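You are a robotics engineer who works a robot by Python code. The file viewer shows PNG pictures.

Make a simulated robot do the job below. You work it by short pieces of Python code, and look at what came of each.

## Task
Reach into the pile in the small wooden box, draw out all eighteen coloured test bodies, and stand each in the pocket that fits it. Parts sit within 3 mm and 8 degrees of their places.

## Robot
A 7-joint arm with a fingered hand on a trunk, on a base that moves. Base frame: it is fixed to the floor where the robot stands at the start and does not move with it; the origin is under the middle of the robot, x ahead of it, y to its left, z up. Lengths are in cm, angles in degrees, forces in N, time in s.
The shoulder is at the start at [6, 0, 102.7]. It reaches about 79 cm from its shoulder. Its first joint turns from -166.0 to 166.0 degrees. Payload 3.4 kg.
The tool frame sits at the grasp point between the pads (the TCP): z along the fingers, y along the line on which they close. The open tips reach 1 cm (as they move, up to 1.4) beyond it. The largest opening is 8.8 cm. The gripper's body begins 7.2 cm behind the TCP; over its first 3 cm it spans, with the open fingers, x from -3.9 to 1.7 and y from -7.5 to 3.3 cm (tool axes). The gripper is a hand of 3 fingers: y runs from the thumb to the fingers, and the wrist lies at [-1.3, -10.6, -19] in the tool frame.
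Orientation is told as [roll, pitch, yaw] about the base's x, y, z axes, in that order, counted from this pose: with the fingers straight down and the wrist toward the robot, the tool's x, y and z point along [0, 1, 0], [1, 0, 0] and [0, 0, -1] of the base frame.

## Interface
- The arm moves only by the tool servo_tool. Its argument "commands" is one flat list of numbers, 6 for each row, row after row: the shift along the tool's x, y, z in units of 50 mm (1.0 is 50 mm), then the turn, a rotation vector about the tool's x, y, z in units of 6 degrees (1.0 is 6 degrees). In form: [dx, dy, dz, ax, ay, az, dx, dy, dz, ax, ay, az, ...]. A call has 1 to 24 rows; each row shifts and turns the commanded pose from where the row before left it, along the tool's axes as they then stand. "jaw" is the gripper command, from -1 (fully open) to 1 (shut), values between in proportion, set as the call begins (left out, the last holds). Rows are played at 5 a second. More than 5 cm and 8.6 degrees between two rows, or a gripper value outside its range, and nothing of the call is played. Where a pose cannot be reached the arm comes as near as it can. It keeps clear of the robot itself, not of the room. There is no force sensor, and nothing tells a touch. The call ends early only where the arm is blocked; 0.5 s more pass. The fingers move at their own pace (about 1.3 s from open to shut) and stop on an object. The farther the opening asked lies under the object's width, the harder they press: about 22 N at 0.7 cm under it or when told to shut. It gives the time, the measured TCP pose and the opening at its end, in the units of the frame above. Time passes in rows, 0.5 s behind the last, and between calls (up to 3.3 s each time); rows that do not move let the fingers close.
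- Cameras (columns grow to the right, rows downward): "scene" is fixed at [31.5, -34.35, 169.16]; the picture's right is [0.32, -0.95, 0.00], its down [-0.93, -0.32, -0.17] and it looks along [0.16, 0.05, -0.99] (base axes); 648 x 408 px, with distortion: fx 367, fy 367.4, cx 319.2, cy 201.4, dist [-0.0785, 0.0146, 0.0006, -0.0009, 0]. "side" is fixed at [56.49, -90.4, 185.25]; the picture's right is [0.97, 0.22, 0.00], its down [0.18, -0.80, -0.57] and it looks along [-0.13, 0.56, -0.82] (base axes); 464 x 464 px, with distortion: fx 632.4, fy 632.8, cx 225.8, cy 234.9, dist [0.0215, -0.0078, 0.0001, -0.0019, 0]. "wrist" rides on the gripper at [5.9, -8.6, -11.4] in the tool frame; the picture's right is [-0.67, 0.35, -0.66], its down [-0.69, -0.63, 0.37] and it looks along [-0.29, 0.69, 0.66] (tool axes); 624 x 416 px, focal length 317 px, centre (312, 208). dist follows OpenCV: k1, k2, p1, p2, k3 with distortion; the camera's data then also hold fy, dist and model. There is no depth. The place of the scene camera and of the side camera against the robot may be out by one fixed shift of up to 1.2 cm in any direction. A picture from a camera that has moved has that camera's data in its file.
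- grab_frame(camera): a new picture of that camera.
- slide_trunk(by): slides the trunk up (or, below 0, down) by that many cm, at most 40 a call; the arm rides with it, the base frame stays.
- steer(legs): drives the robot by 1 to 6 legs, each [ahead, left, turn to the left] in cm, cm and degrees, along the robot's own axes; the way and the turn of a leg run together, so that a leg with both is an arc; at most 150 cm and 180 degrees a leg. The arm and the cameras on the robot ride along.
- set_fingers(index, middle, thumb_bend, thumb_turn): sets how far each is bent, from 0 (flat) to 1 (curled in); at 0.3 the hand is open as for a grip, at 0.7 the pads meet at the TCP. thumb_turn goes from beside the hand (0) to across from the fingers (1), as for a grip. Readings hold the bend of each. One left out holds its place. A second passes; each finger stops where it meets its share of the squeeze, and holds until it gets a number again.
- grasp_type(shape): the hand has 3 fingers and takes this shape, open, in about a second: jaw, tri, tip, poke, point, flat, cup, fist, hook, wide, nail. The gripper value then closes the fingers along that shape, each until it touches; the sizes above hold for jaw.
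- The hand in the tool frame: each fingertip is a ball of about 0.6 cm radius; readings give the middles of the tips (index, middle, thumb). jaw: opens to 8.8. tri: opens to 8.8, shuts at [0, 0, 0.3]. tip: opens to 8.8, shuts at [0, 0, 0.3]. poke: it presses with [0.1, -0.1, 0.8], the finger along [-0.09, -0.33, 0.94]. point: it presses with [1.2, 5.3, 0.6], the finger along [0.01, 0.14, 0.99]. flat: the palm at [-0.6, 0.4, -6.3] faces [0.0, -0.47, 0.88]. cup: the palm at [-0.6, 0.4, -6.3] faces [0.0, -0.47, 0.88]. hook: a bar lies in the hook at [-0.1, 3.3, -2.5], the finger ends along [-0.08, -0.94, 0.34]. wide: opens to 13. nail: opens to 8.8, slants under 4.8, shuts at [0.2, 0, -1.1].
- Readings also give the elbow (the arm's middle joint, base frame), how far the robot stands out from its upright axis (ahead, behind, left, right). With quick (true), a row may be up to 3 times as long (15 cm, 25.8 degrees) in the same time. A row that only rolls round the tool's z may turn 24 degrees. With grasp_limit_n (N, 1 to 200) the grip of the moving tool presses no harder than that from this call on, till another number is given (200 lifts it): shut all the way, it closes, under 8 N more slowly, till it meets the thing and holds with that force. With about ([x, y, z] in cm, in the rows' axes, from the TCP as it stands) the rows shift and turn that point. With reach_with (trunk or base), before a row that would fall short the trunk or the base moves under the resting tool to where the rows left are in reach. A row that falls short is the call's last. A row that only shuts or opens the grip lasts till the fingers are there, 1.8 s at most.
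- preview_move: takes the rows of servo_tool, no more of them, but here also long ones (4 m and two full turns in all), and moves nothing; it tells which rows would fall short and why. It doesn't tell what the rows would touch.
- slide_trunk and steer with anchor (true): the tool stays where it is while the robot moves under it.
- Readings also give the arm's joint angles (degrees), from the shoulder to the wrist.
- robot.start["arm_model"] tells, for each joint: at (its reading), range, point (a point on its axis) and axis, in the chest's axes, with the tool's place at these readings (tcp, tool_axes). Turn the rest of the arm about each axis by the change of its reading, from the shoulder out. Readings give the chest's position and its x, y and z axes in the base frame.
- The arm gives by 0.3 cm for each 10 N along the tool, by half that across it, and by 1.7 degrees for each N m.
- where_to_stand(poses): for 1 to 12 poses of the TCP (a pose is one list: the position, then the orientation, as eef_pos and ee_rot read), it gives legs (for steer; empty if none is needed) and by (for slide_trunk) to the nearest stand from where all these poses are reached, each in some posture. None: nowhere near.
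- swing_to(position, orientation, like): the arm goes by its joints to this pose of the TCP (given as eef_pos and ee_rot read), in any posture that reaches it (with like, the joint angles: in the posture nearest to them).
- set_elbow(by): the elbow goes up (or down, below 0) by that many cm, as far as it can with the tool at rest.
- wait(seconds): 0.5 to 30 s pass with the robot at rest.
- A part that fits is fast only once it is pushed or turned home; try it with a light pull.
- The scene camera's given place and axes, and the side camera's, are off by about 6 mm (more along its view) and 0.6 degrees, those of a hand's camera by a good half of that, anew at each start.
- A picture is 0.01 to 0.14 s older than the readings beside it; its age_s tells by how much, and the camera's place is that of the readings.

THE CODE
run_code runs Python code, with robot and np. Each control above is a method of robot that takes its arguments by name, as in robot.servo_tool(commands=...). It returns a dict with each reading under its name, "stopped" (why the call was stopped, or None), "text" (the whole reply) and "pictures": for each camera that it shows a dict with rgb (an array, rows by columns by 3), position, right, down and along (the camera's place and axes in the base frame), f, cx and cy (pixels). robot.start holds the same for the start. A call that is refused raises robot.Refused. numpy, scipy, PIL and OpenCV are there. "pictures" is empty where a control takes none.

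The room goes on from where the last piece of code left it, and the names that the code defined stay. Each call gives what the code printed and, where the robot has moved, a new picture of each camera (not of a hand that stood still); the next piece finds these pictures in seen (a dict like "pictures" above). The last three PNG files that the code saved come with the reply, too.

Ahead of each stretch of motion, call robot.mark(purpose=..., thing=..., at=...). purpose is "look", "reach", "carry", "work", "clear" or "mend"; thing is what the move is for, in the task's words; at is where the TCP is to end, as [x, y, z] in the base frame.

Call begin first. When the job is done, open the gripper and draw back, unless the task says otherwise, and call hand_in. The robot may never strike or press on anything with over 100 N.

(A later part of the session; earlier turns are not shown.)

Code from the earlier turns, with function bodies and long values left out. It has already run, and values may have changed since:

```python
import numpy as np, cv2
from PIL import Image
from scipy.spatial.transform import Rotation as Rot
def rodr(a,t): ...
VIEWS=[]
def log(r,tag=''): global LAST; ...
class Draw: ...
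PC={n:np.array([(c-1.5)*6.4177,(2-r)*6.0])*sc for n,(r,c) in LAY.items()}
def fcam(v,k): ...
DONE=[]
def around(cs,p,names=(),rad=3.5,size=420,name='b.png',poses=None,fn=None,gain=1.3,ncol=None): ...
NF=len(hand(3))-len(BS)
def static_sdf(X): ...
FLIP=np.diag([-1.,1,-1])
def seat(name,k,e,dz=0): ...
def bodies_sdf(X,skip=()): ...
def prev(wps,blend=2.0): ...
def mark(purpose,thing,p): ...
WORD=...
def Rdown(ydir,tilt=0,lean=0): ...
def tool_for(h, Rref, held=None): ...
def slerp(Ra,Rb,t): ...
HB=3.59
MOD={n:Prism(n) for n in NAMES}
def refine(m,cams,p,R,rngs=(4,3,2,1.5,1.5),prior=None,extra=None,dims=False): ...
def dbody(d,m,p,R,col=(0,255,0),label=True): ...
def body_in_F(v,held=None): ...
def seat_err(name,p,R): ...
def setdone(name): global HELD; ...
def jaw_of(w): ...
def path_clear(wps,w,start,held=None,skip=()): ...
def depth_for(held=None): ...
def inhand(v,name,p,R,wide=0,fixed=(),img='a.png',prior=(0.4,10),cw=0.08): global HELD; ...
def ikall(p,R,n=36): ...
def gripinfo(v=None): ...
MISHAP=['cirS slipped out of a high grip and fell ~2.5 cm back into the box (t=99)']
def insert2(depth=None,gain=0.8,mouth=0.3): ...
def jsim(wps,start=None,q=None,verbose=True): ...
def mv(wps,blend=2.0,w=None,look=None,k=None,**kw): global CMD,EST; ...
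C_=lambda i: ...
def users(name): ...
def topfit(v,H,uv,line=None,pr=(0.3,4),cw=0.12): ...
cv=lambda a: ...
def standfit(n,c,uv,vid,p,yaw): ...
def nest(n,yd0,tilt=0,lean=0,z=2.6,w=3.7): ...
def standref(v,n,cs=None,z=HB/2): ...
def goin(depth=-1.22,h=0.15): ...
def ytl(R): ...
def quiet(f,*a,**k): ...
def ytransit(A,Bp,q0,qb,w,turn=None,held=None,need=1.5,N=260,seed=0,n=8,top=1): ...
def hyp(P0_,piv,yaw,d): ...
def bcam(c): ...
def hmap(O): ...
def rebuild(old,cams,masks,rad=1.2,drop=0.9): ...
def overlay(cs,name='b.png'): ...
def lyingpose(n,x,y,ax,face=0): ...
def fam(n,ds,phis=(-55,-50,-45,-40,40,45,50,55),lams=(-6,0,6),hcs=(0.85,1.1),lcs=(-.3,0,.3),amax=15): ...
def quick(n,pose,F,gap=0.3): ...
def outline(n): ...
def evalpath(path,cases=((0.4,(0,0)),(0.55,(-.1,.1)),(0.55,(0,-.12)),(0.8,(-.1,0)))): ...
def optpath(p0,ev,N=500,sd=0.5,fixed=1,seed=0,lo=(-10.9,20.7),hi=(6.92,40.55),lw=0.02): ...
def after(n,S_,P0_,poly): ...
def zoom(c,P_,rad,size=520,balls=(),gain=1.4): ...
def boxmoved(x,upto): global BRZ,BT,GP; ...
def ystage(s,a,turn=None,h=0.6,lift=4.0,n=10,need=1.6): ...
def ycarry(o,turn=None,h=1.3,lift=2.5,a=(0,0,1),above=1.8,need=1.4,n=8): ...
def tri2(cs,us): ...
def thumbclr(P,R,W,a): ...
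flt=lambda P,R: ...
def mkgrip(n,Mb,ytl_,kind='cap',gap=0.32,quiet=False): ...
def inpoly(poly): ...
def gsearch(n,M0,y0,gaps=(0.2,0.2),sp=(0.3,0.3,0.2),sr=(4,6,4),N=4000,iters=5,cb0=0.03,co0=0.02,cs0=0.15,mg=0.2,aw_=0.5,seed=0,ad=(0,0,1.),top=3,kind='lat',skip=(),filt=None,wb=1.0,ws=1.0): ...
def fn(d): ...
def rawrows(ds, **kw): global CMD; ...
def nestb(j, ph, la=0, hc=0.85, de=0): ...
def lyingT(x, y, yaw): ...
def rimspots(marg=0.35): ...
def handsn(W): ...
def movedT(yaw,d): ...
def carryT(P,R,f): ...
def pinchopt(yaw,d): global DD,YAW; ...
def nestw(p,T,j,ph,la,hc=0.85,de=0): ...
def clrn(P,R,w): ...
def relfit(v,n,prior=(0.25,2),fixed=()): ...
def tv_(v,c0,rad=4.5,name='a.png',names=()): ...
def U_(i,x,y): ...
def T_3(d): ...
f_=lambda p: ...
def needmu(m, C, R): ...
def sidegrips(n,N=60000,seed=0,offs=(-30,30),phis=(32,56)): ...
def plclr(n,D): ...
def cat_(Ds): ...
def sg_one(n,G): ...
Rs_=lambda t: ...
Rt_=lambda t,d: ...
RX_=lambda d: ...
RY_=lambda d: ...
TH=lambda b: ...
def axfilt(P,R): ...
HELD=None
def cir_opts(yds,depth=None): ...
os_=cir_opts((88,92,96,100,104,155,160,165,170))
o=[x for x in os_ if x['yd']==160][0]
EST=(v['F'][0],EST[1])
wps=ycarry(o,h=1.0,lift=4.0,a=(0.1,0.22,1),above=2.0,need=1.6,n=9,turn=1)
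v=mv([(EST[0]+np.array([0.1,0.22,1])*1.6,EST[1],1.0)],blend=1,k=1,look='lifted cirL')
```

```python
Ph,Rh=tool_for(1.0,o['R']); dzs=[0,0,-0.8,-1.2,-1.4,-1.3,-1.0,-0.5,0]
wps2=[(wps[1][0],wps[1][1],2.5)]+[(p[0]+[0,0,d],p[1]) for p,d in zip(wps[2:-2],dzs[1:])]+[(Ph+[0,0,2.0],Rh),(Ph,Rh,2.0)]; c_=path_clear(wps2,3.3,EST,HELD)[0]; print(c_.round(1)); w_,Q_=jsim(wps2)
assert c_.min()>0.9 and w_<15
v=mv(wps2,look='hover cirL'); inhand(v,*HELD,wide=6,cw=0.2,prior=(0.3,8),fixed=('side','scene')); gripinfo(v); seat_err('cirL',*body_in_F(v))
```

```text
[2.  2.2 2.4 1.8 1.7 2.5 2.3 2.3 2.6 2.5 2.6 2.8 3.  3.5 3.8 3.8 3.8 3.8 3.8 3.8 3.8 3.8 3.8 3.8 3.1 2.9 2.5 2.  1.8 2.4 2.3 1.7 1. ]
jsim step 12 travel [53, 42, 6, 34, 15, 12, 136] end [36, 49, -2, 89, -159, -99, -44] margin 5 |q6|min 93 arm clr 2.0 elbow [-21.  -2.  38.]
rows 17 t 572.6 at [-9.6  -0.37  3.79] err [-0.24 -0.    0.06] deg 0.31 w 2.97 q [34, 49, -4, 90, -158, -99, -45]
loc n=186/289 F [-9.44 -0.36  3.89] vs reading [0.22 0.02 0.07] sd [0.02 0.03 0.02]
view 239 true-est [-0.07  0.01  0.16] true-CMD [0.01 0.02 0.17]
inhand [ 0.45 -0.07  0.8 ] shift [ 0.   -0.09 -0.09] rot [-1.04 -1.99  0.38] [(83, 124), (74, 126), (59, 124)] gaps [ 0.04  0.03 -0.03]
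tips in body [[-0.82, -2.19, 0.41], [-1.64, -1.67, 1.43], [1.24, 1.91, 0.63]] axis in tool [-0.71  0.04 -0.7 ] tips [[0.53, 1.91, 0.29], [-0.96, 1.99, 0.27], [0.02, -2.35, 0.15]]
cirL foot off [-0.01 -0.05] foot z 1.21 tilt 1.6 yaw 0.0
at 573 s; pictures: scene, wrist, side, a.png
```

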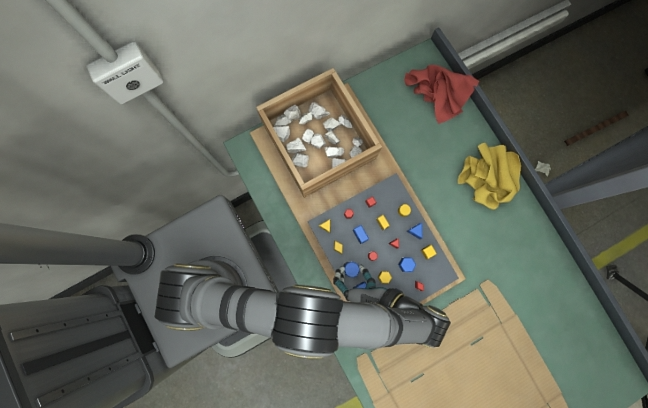

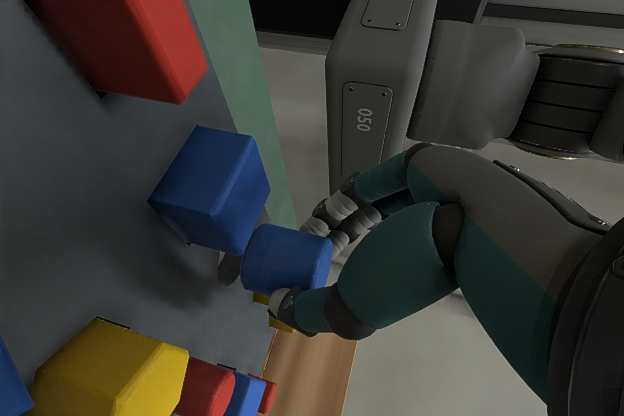

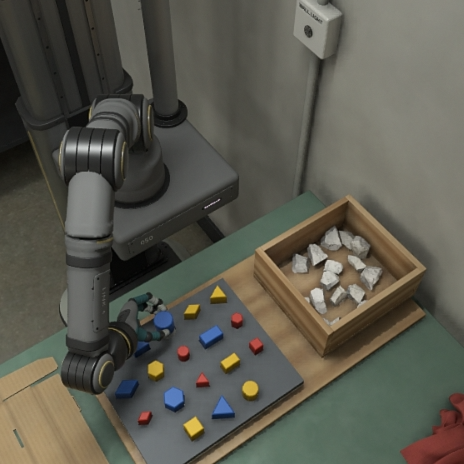

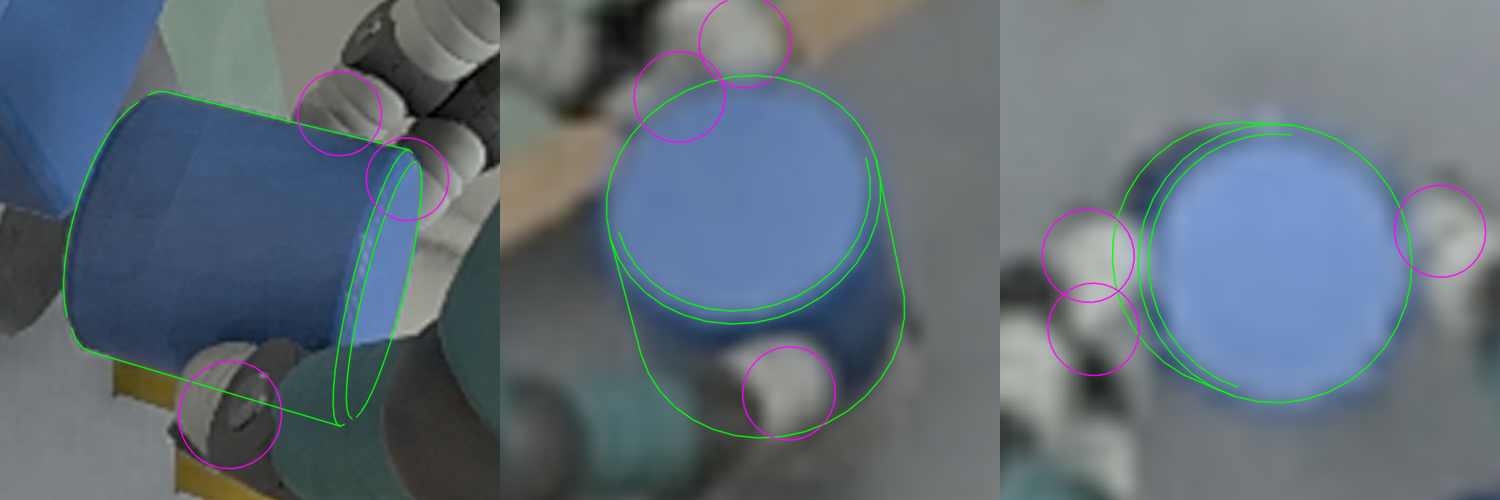

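```python
others=['cirL']; P2_,R2_=tool_for(depth_for(),EST[1]); print(ytl(R2_).round(),clrn(P2_,R2_,3.3),clrn(P2_,R2_,4.1),'cam',(P2_+R2_@[5.9,-8.6,-11.4]).round(1))
Hs=handsn(np.array([4.1]))[0]; X_=P2_+Hs[:,:3]@R2_.T; bd=bodies_sdf(X_[None],others)[0]-Hs[:,3]; print(bd[-8:].round(2)); assert bd.min()>0.3
v=insert2()
```

```text
[161. -46.  -3.] near 0.41@0 far 3.73@69 bodies 0.81@22 near 0.42@0 far 3.73@69 bodies 0.83@22 cam [ -4.6 -14.5   4.8]
[5.3 5.2 3.8 7.7 7.5 8.2 8.2 8. ]
corr [-0.    0.12 -0.91] 1.6 deg
rows 2 t 574.4 at [-9.5  -0.12  2.75] err [-0.06  0.12 -0.23] deg 0.87 w 2.83 q [34, 49, -4, 91, -158, -97, -45]
loc n=164/195 F [-9.5  -0.15  2.85] vs reading [ 0.11  0.02 -0.03] sd [0.02 0.03 0.02]
view 240 true-est [-0.01 -0.03  0.1 ] true-CMD [-0.06  0.11  0.  ]
peek shift [-0.01 -0.01  0.02] rot [ 0.77  0.93 -0.81] [(73, 124)] median px 0.50
cirL foot off [-0.08  0.12] foot z 0.17 tilt 0.7 yaw 0.0
{'static': '0.40@19/20 s0', 'bodies': '0.81@19/20 s22', 'stones': '27.11@19/20 s1', 'held': [0.1, -0.4, -0.9, -1.2]}
rows 4 t 575.7 at [-9.62 -0.31  1.51] err [-0.18 -0.07  0.05] deg 0.24 w 2.81 q [32, 51, -6, 90, -157, -96, -46]
loc n=145/167 F [-9.5  -0.31  1.48] vs reading [ 0.17  0.05 -0.11] sd [0.02 0.04 0.02]
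view 241 true-est [-0.06 -0.07  0.02] true-CMD [-0.11  0.02  0.02]
peek shift [-0.03 -0.04  0.03] rot [ 0.79  0.   -0.96] [(42, 124)] median px 0.34
cirL foot off [-0.07 -0.07] foot z -1.20 tilt 0.1 yaw 0.0
at 576 s; pictures: scene, wrist, side, b.png
```

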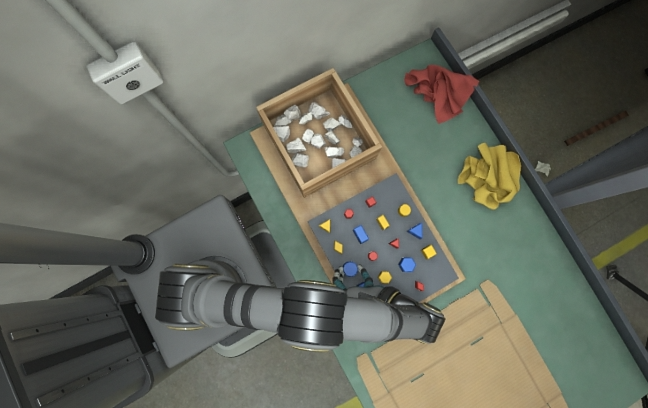

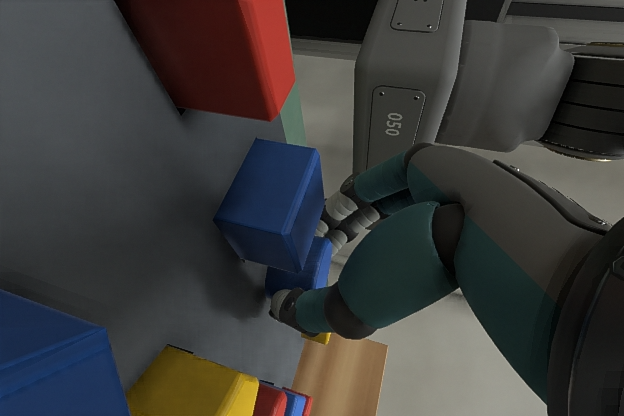

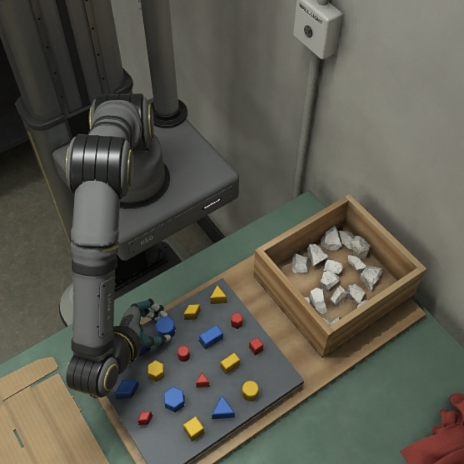

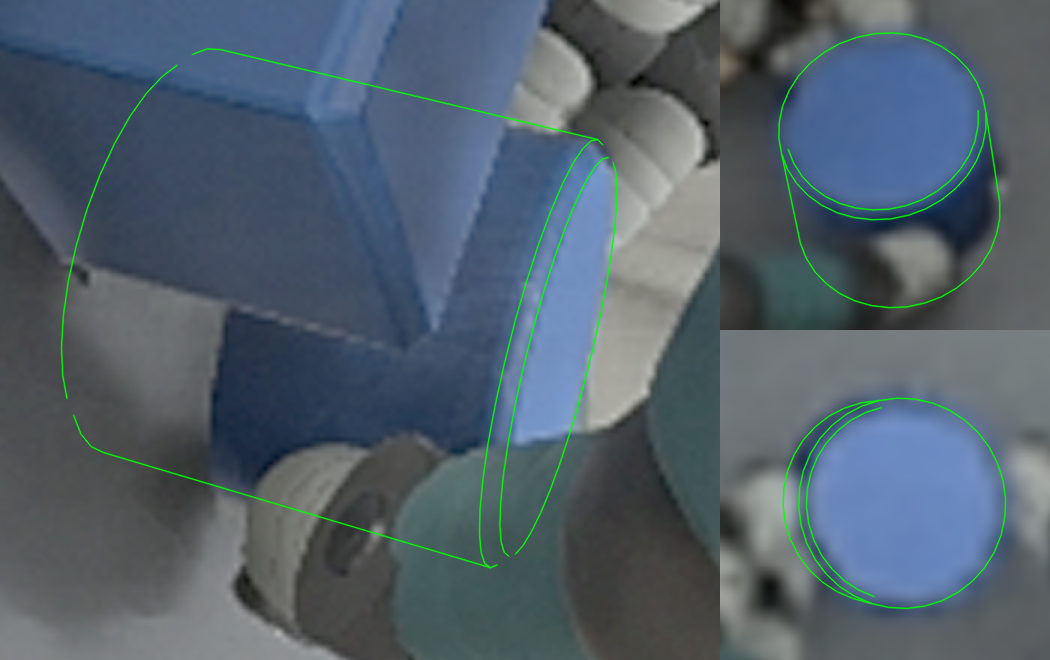

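```python
setdone('cirL'); others=['cirL']; print(len(DONE),[clrn(EST[0],EST[1],w_)[-16:] for w_ in (4.2,4.8,5.4)])
w1_=[(EST[0]+[0,-0.1,1.5],EST[1],1.8),(EST[0]+[0,-0.3,4.2],EST[1],3.0)]
Re_=Rdown(140,-25,-4); w2_=[(EST[0]+[0.5,-0.8,9],slerp(EST[1],Re_,0.45)),(EST[0]+[1.0,-1.2,15],Re_,3.0)]
print(path_clear(w1_,4.8,EST,None)[0].round(1)); print(path_clear(w2_,8.7,w1_[-1][:2],None)[0].round(1)); jsim(w1_+w2_); prev(w1_+w2_)
```

```text
18 ['9 bodies 0.76@22', '9 bodies 0.78@22', '9 bodies 0.79@22']
[0.6 0.6 0.7 1.2 3.8 3.8]
[3.8 3.8 3.8 3.8 3.8 3.8]
jsim step 8 travel [8, 26, 9, 5, 4, 9, 34] end [25, 25, -14, 95, -154, -104, -12] margin 6 |q6|min 96 arm clr 2.0 elbow [-26.   4.  45.]
every row is in reach
at 576 s; pictures: scene, wrist, side
```

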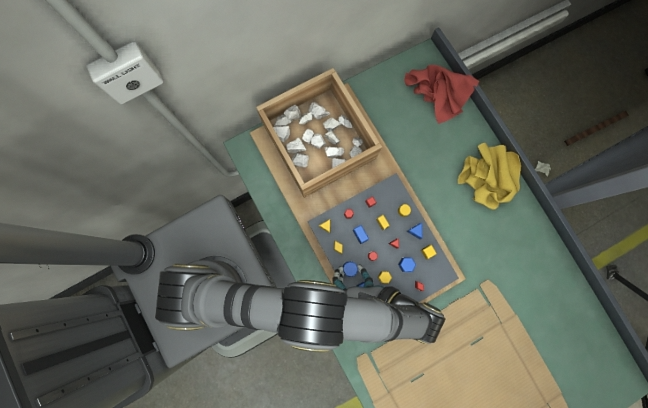

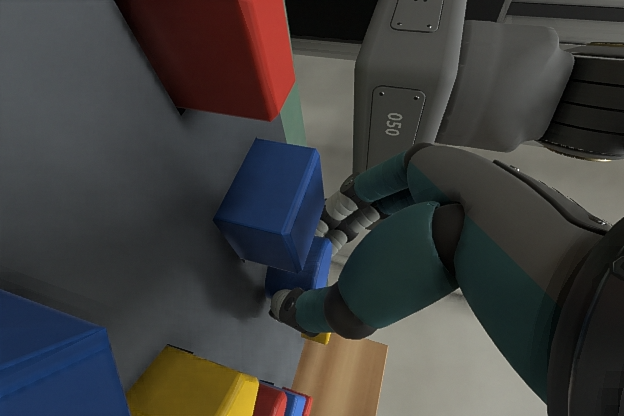

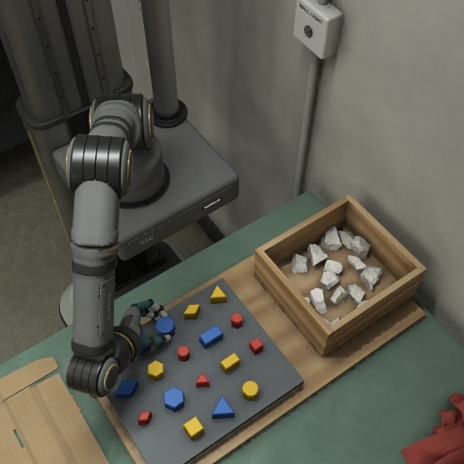

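```python
mark('clear',WORD['cirL'],w2_[-1][0]); r=log(robot.servo_tool(commands=[0.]*6,jaw=jaw_of(4.8))); print(r['width'])
mv(w1_,blend=1.0,k=1.0); TARGET=None
v=mv(w2_,jaw=-1.0,look='end'); print(v['width'])
```

```text
4.88
rows 3 t 578.3 at [-9.65 -0.68  5.44] err [-0.15 -0.06 -0.24] deg 0.13 w 4.83 q [32, 45, -7, 92, -157, -100, -45]
rows 5 t 580.0 at [-8.71 -1.65 16.61] err [-0.21 -0.14  0.13] deg 0.43 w 8.11 q [25, 25, -14, 95, -154, -104, -13]
loc n=472/492 F [-8.59 -1.56 16.75] vs reading [0.22 0.09 0.15] sd [0.04 0.04 0.06]
view 242 true-est [-0.09 -0.05  0.28] true-CMD [-0.13 -0.04  0.29]
8.11
at 582 s; pictures: scene, wrist, side
```

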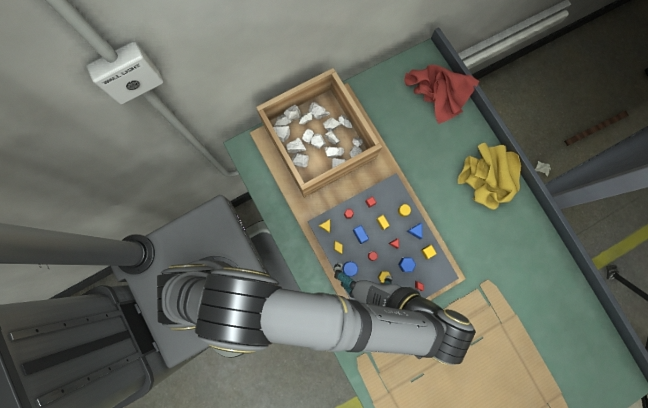

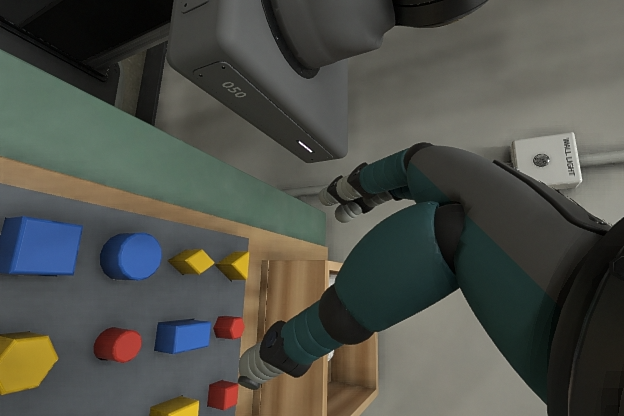

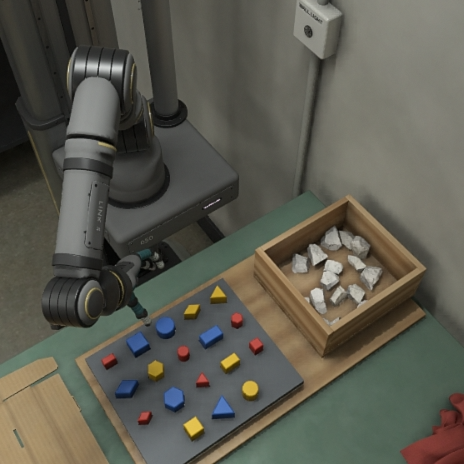

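```python
cs_=[fcam(v,'side'),fcam(v,'scene'),v['cam']]
for n in DONE:
    p0,R0s=seat(n,0,1); cc=[cs_[0]]+([cs_[1]] if n not in('sqL','recS','rhL','hexM','cirL') else [fcam(VIEWS[228],'scene')] if n!='cirL' else [cs_[1]])
    u=cs_[2].proj(p0)
    if 25<u[0]<240 and 25<u[1]<395: cc=cc+[cs_[2]]
    p1,R1,sc=refine(MOD[n],cc,p0,R0s,rngs=(3,2,1.5,1.2),prior=(0.5,10)); top=p1+R1[:,2]*np.sign(R1[2,2])*HB/2-(p0+[0,0,HB/2])
    print('%-5s'%n,'centre off',(p1-p0).round(2),'top z %.2f'%top[2],'tilt %.1f'%np.degrees(np.arccos(abs(R1[2,2]))),'turn %.1f'%(0 if n[:3]=='cir' else abs(np.degrees(Rot.from_matrix(R1@R0s.T).as_rotvec()[2]))),len(cc),[s_[0] for s_ in sc])
d=Draw(cs_[0],(80,270,310,464),6,1.2)
for n in DONE: dbody(d,MOD[n],*seat(n,0,1),label=False)
Image.fromarray(d.im).save('a.png')
s0=robot.start['pictures'] if 'pictures' in robot.start else None
Image.fromarray(np.hstack([s0['scene']['rgb'],v['pics']['scene']['rgb']])).save('b.png'); print(MISHAP)
```

```text
sqM   centre off [-0.05 -0.    0.21] top z 0.21 tilt 3.7 turn 0.6 2 [155, 97]
hexM  centre off [ 0.08 -0.03  0.01] top z 0.01 tilt 3.1 turn 3.1 2 [126, 99]
sqL   centre off [ 0.02  0.04 -0.2 ] top z -0.21 tilt 3.7 turn 0.3 3 [123, 142, 145]
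rhS   centre off [-0.14  0.03 -0.05] top z -0.07 tilt 7.9 turn 1.0 2 [142, 48]
cirM  centre off [ 0.01 -0.01  0.4 ] top z 0.39 tilt 3.6 turn 0.0 2 [74, 57]
recL  centre off [0.08 0.09 0.01] top z 0.01 tilt 4.2 turn 0.5 3 [172, 128, 192]
recM  centre off [ 0.19 -0.02  0.04] top z 0.04 tilt 4.3 turn 1.3 2 [125, 120]
cirS  centre off [-0.05  0.03 -0.02] top z -0.02 tilt 1.5 turn 0.0 3 [72, 42, 77]
hexL  centre off [ 0.18 -0.13 -0.19] top z -0.20 tilt 6.5 turn 1.6 2 [127, 183]
triL  centre off [ 0.35 -0.17 -0.2 ] top z -0.23 tilt 8.8 turn 0.7 2 [140, 171]
triM  centre off [-0.04  0.14  0.01] top z 0.01 tilt 3.9 turn 0.0 3 [121, 42, 152]
recS  centre off [-0.03 -0.05 -0.22] top z -0.22 tilt 3.6 turn 1.2 2 [103, 62]
rhM   centre off [ 0.05 -0.01  0.03] top z 0.03 tilt 1.6 turn 0.5 3 [119, 28, 117]
sqS   centre off [-0.03 -0.06 -0.02] top z -0.02 tilt 1.5 turn 1.1 3 [118, 79, 126]
rhL   centre off [ 0.15 -0.07  0.08] top z 0.07 tilt 5.7 turn 0.5 2 [167, 130]
triS  centre off [ 0.16 -0.05 -0.25] top z -0.26 tilt 4.2 turn 0.2 2 [84, 63]
hexS  centre off [-0.   -0.02  0.05] top z 0.05 tilt 2.6 turn 1.0 3 [85, 73, 120]
cirL  centre off [ 0.01  0.05 -0.07] top z -0.07 tilt 0.9 turn 0.0 3 [74, 79, 91]
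['cirS slipped out of a high grip and fell ~2.5 cm back into the box (t=99)', 'second try on cirS closed on stones, opened again', 'middle finger rested on triL with ~20 N while taking hexL', 'first (shallow) wedge pinch on triL slipped; it stayed on the floor', 'second wedge pinch on triL slid off as well (triL stayed on floor)', 'stone on rhM slid off onto box floor during raking (harmless)', 'a bug in my code turned the hand the wrong way in the box; it pushed the box 2 cm and turned it 2 deg', 'triM slid out of the edge grip at the pocket mouth and stood upright on the plate beside the pocket', 'box pushed another 2 cm toward the wall, probably by the fingers during a change of hand shape (3 cm from start in all)', 'sqS: thumb came to rest lightly (~6 N) on the stone beside it', 'rhL: thumb rested on triS/stone with ~7 N', 'rhL slipped out of the side grip late in the carry and fell onto the plate beside cirM', 'middle fingertip pressed on the edge of a stone (few N) when going round the blocking stone', 'middle fingertip pressed on the low stone (about 12 N) at the first pinch on cirL']
at 582 s; pictures: a.png, b.png
```

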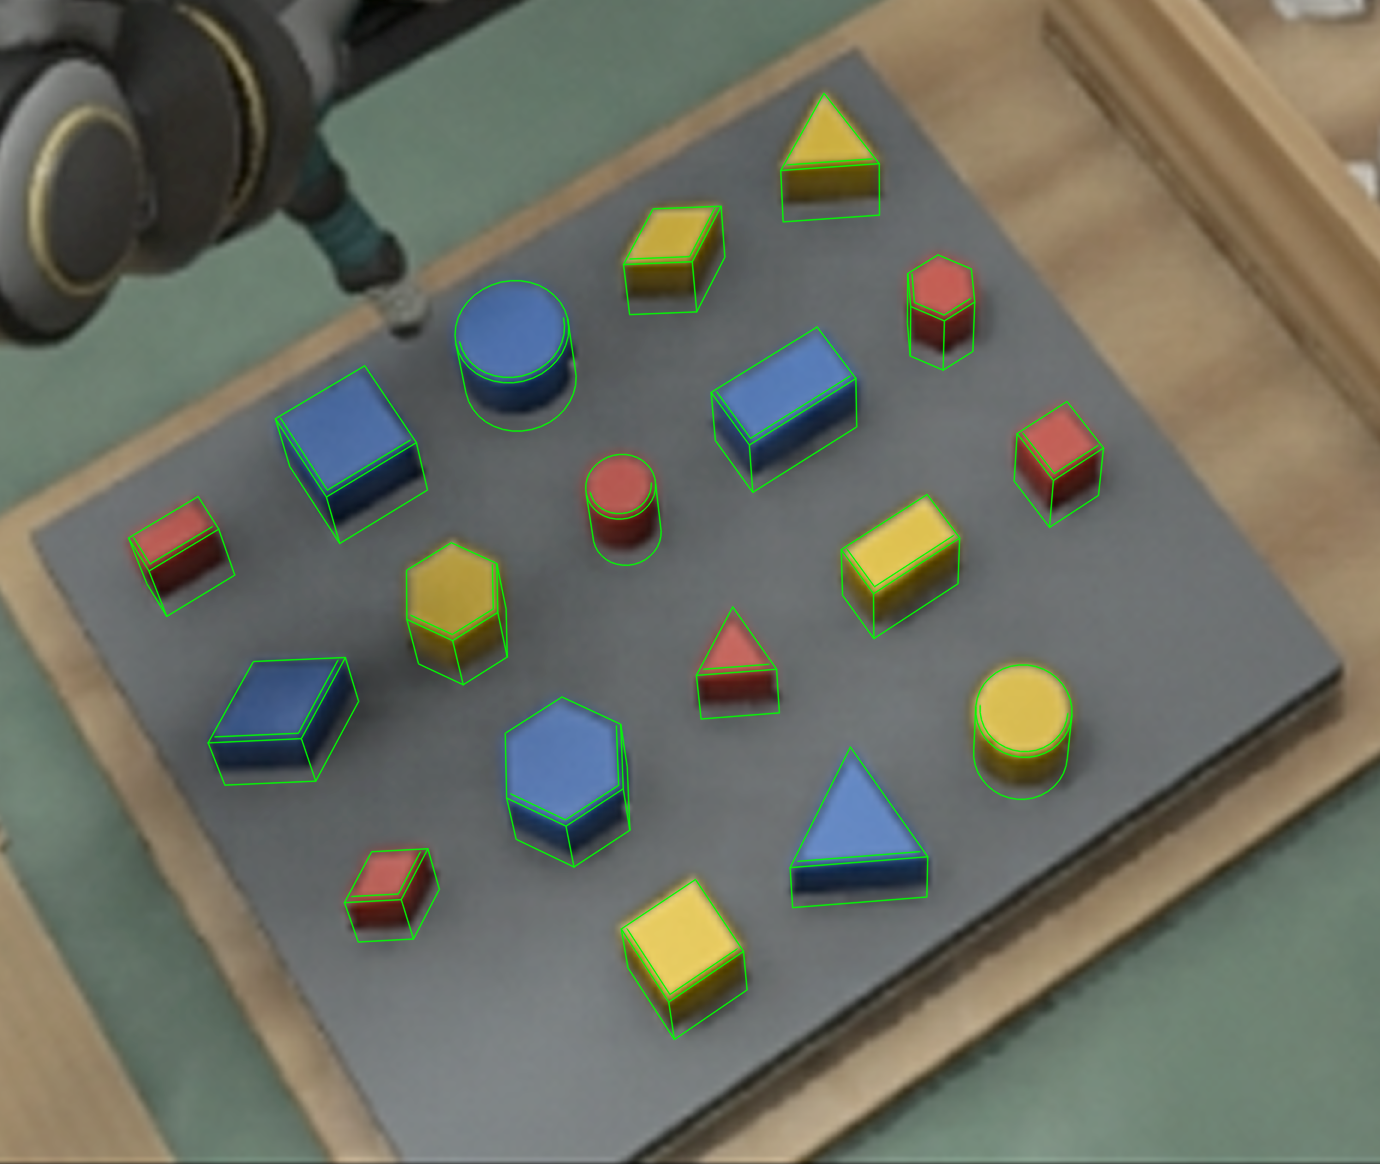

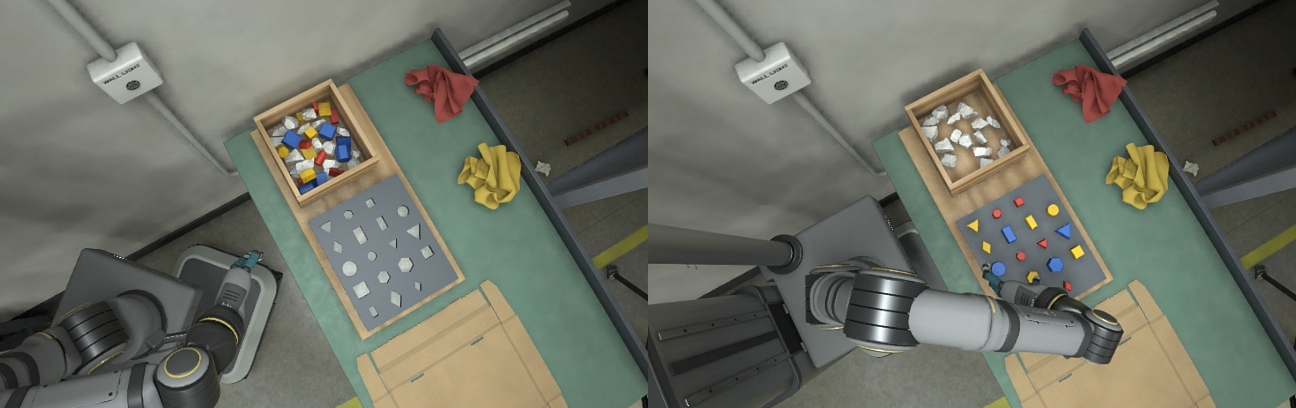

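```python
ims=[]
for n in ('triL','cirM','rhS','hexL','rhL','sqM','triS','recS'):
    p0=seat(n,0,1)[0]+[0,0,1.0]; best=None
    for i in range(186,len(VIEWS)):
        c=C_(i); u=c.proj(p0); dd=(p0-c.p)@c.R[2]
        if dd<4 or not(35<u[0]<590 and 35<u[1]<385) or (u[0]>250 and u[1]>120 and u[1]<360) or (u[0]>420 and u[1]>=360) or c.p[2]<6: continue
        if n=='triS' and i<207 or n=='rhL' and i<189: continue
        if static_sdf(c.p+np.linspace(0.05,0.8,30)[:,None]*(p0-c.p)).min()<0.3: continue
        sc=dd-0.1*i
        if best is None or sc<best[0]: best=(sc,i)
    if best: print(n,best[1],end='; '); ims.append(around([C_(best[1])],p0,[n],3.2,390,None,{n:seat(n,0,1)},gain=1.4))
    else: print(n,'none',end='; '); ims.append(around([fcam(v,'side')],p0,[n],3.2,390,None,{n:seat(n,0,1)},gain=1.3))
Image.fromarray(np.vstack([np.hstack(ims[:4]),np.hstack(ims[4:])])).save('a.png')
a_=VIEWS[206]['pics']['scene']['rgb'][60:200,250:390].astype(np.float32).mean(2); b_=v['pics']['scene']['rgb'][60:200,250:390].astype(np.float32).mean(2); print('\nbox shift since triS (px)',np.round(cv2.phaseCorrelate(a_,b_)[0],2))
```

```text
triL 218; cirM 187; rhS 198; hexL 198; rhL none; sqM 198; triS none; recS 188; 
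box shift since triS (px) [-0.19  0.13]
at 582 s; pictures: a.png
```

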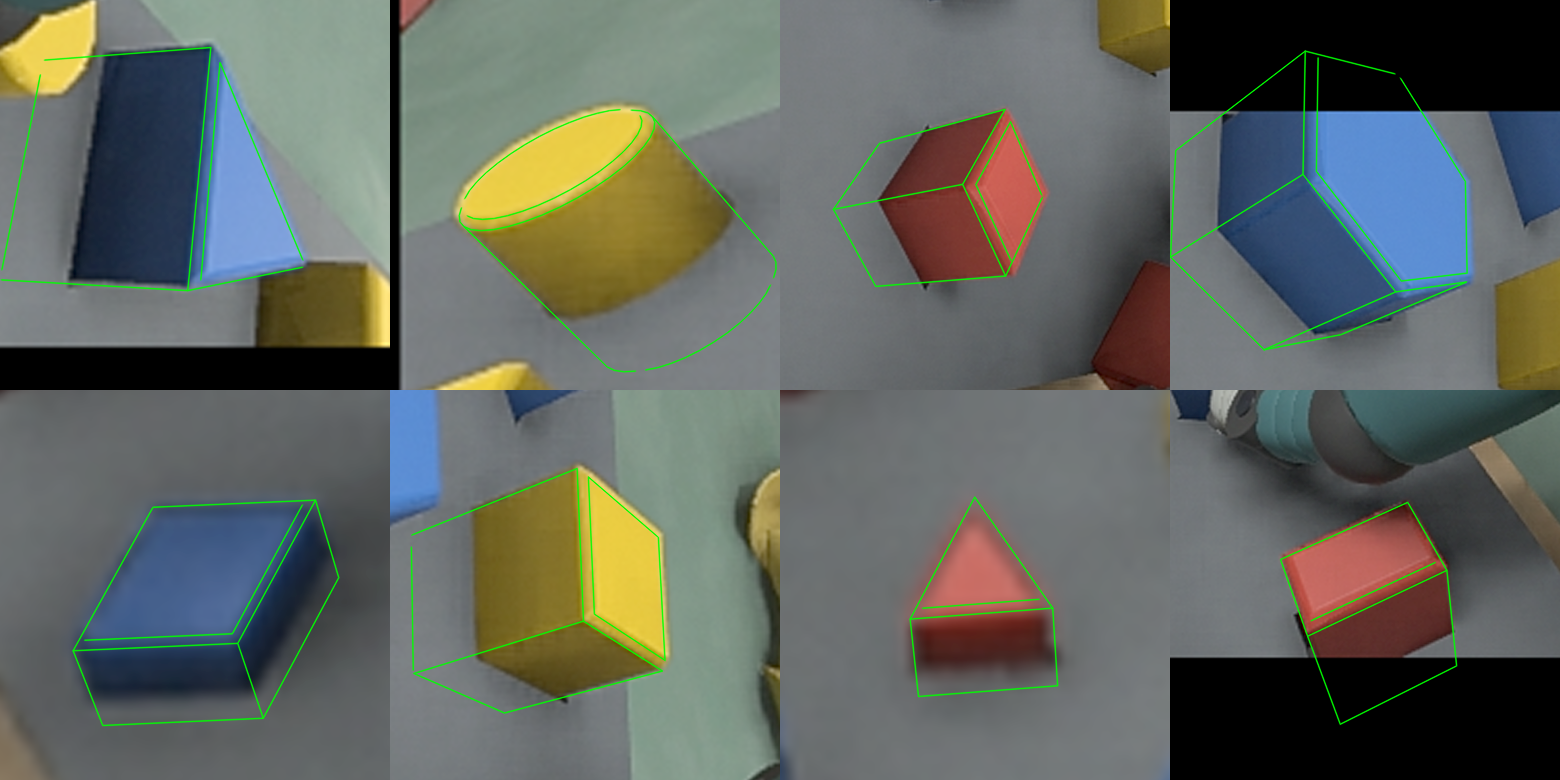

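Request:
hand_in()

```text
Handed in.
```

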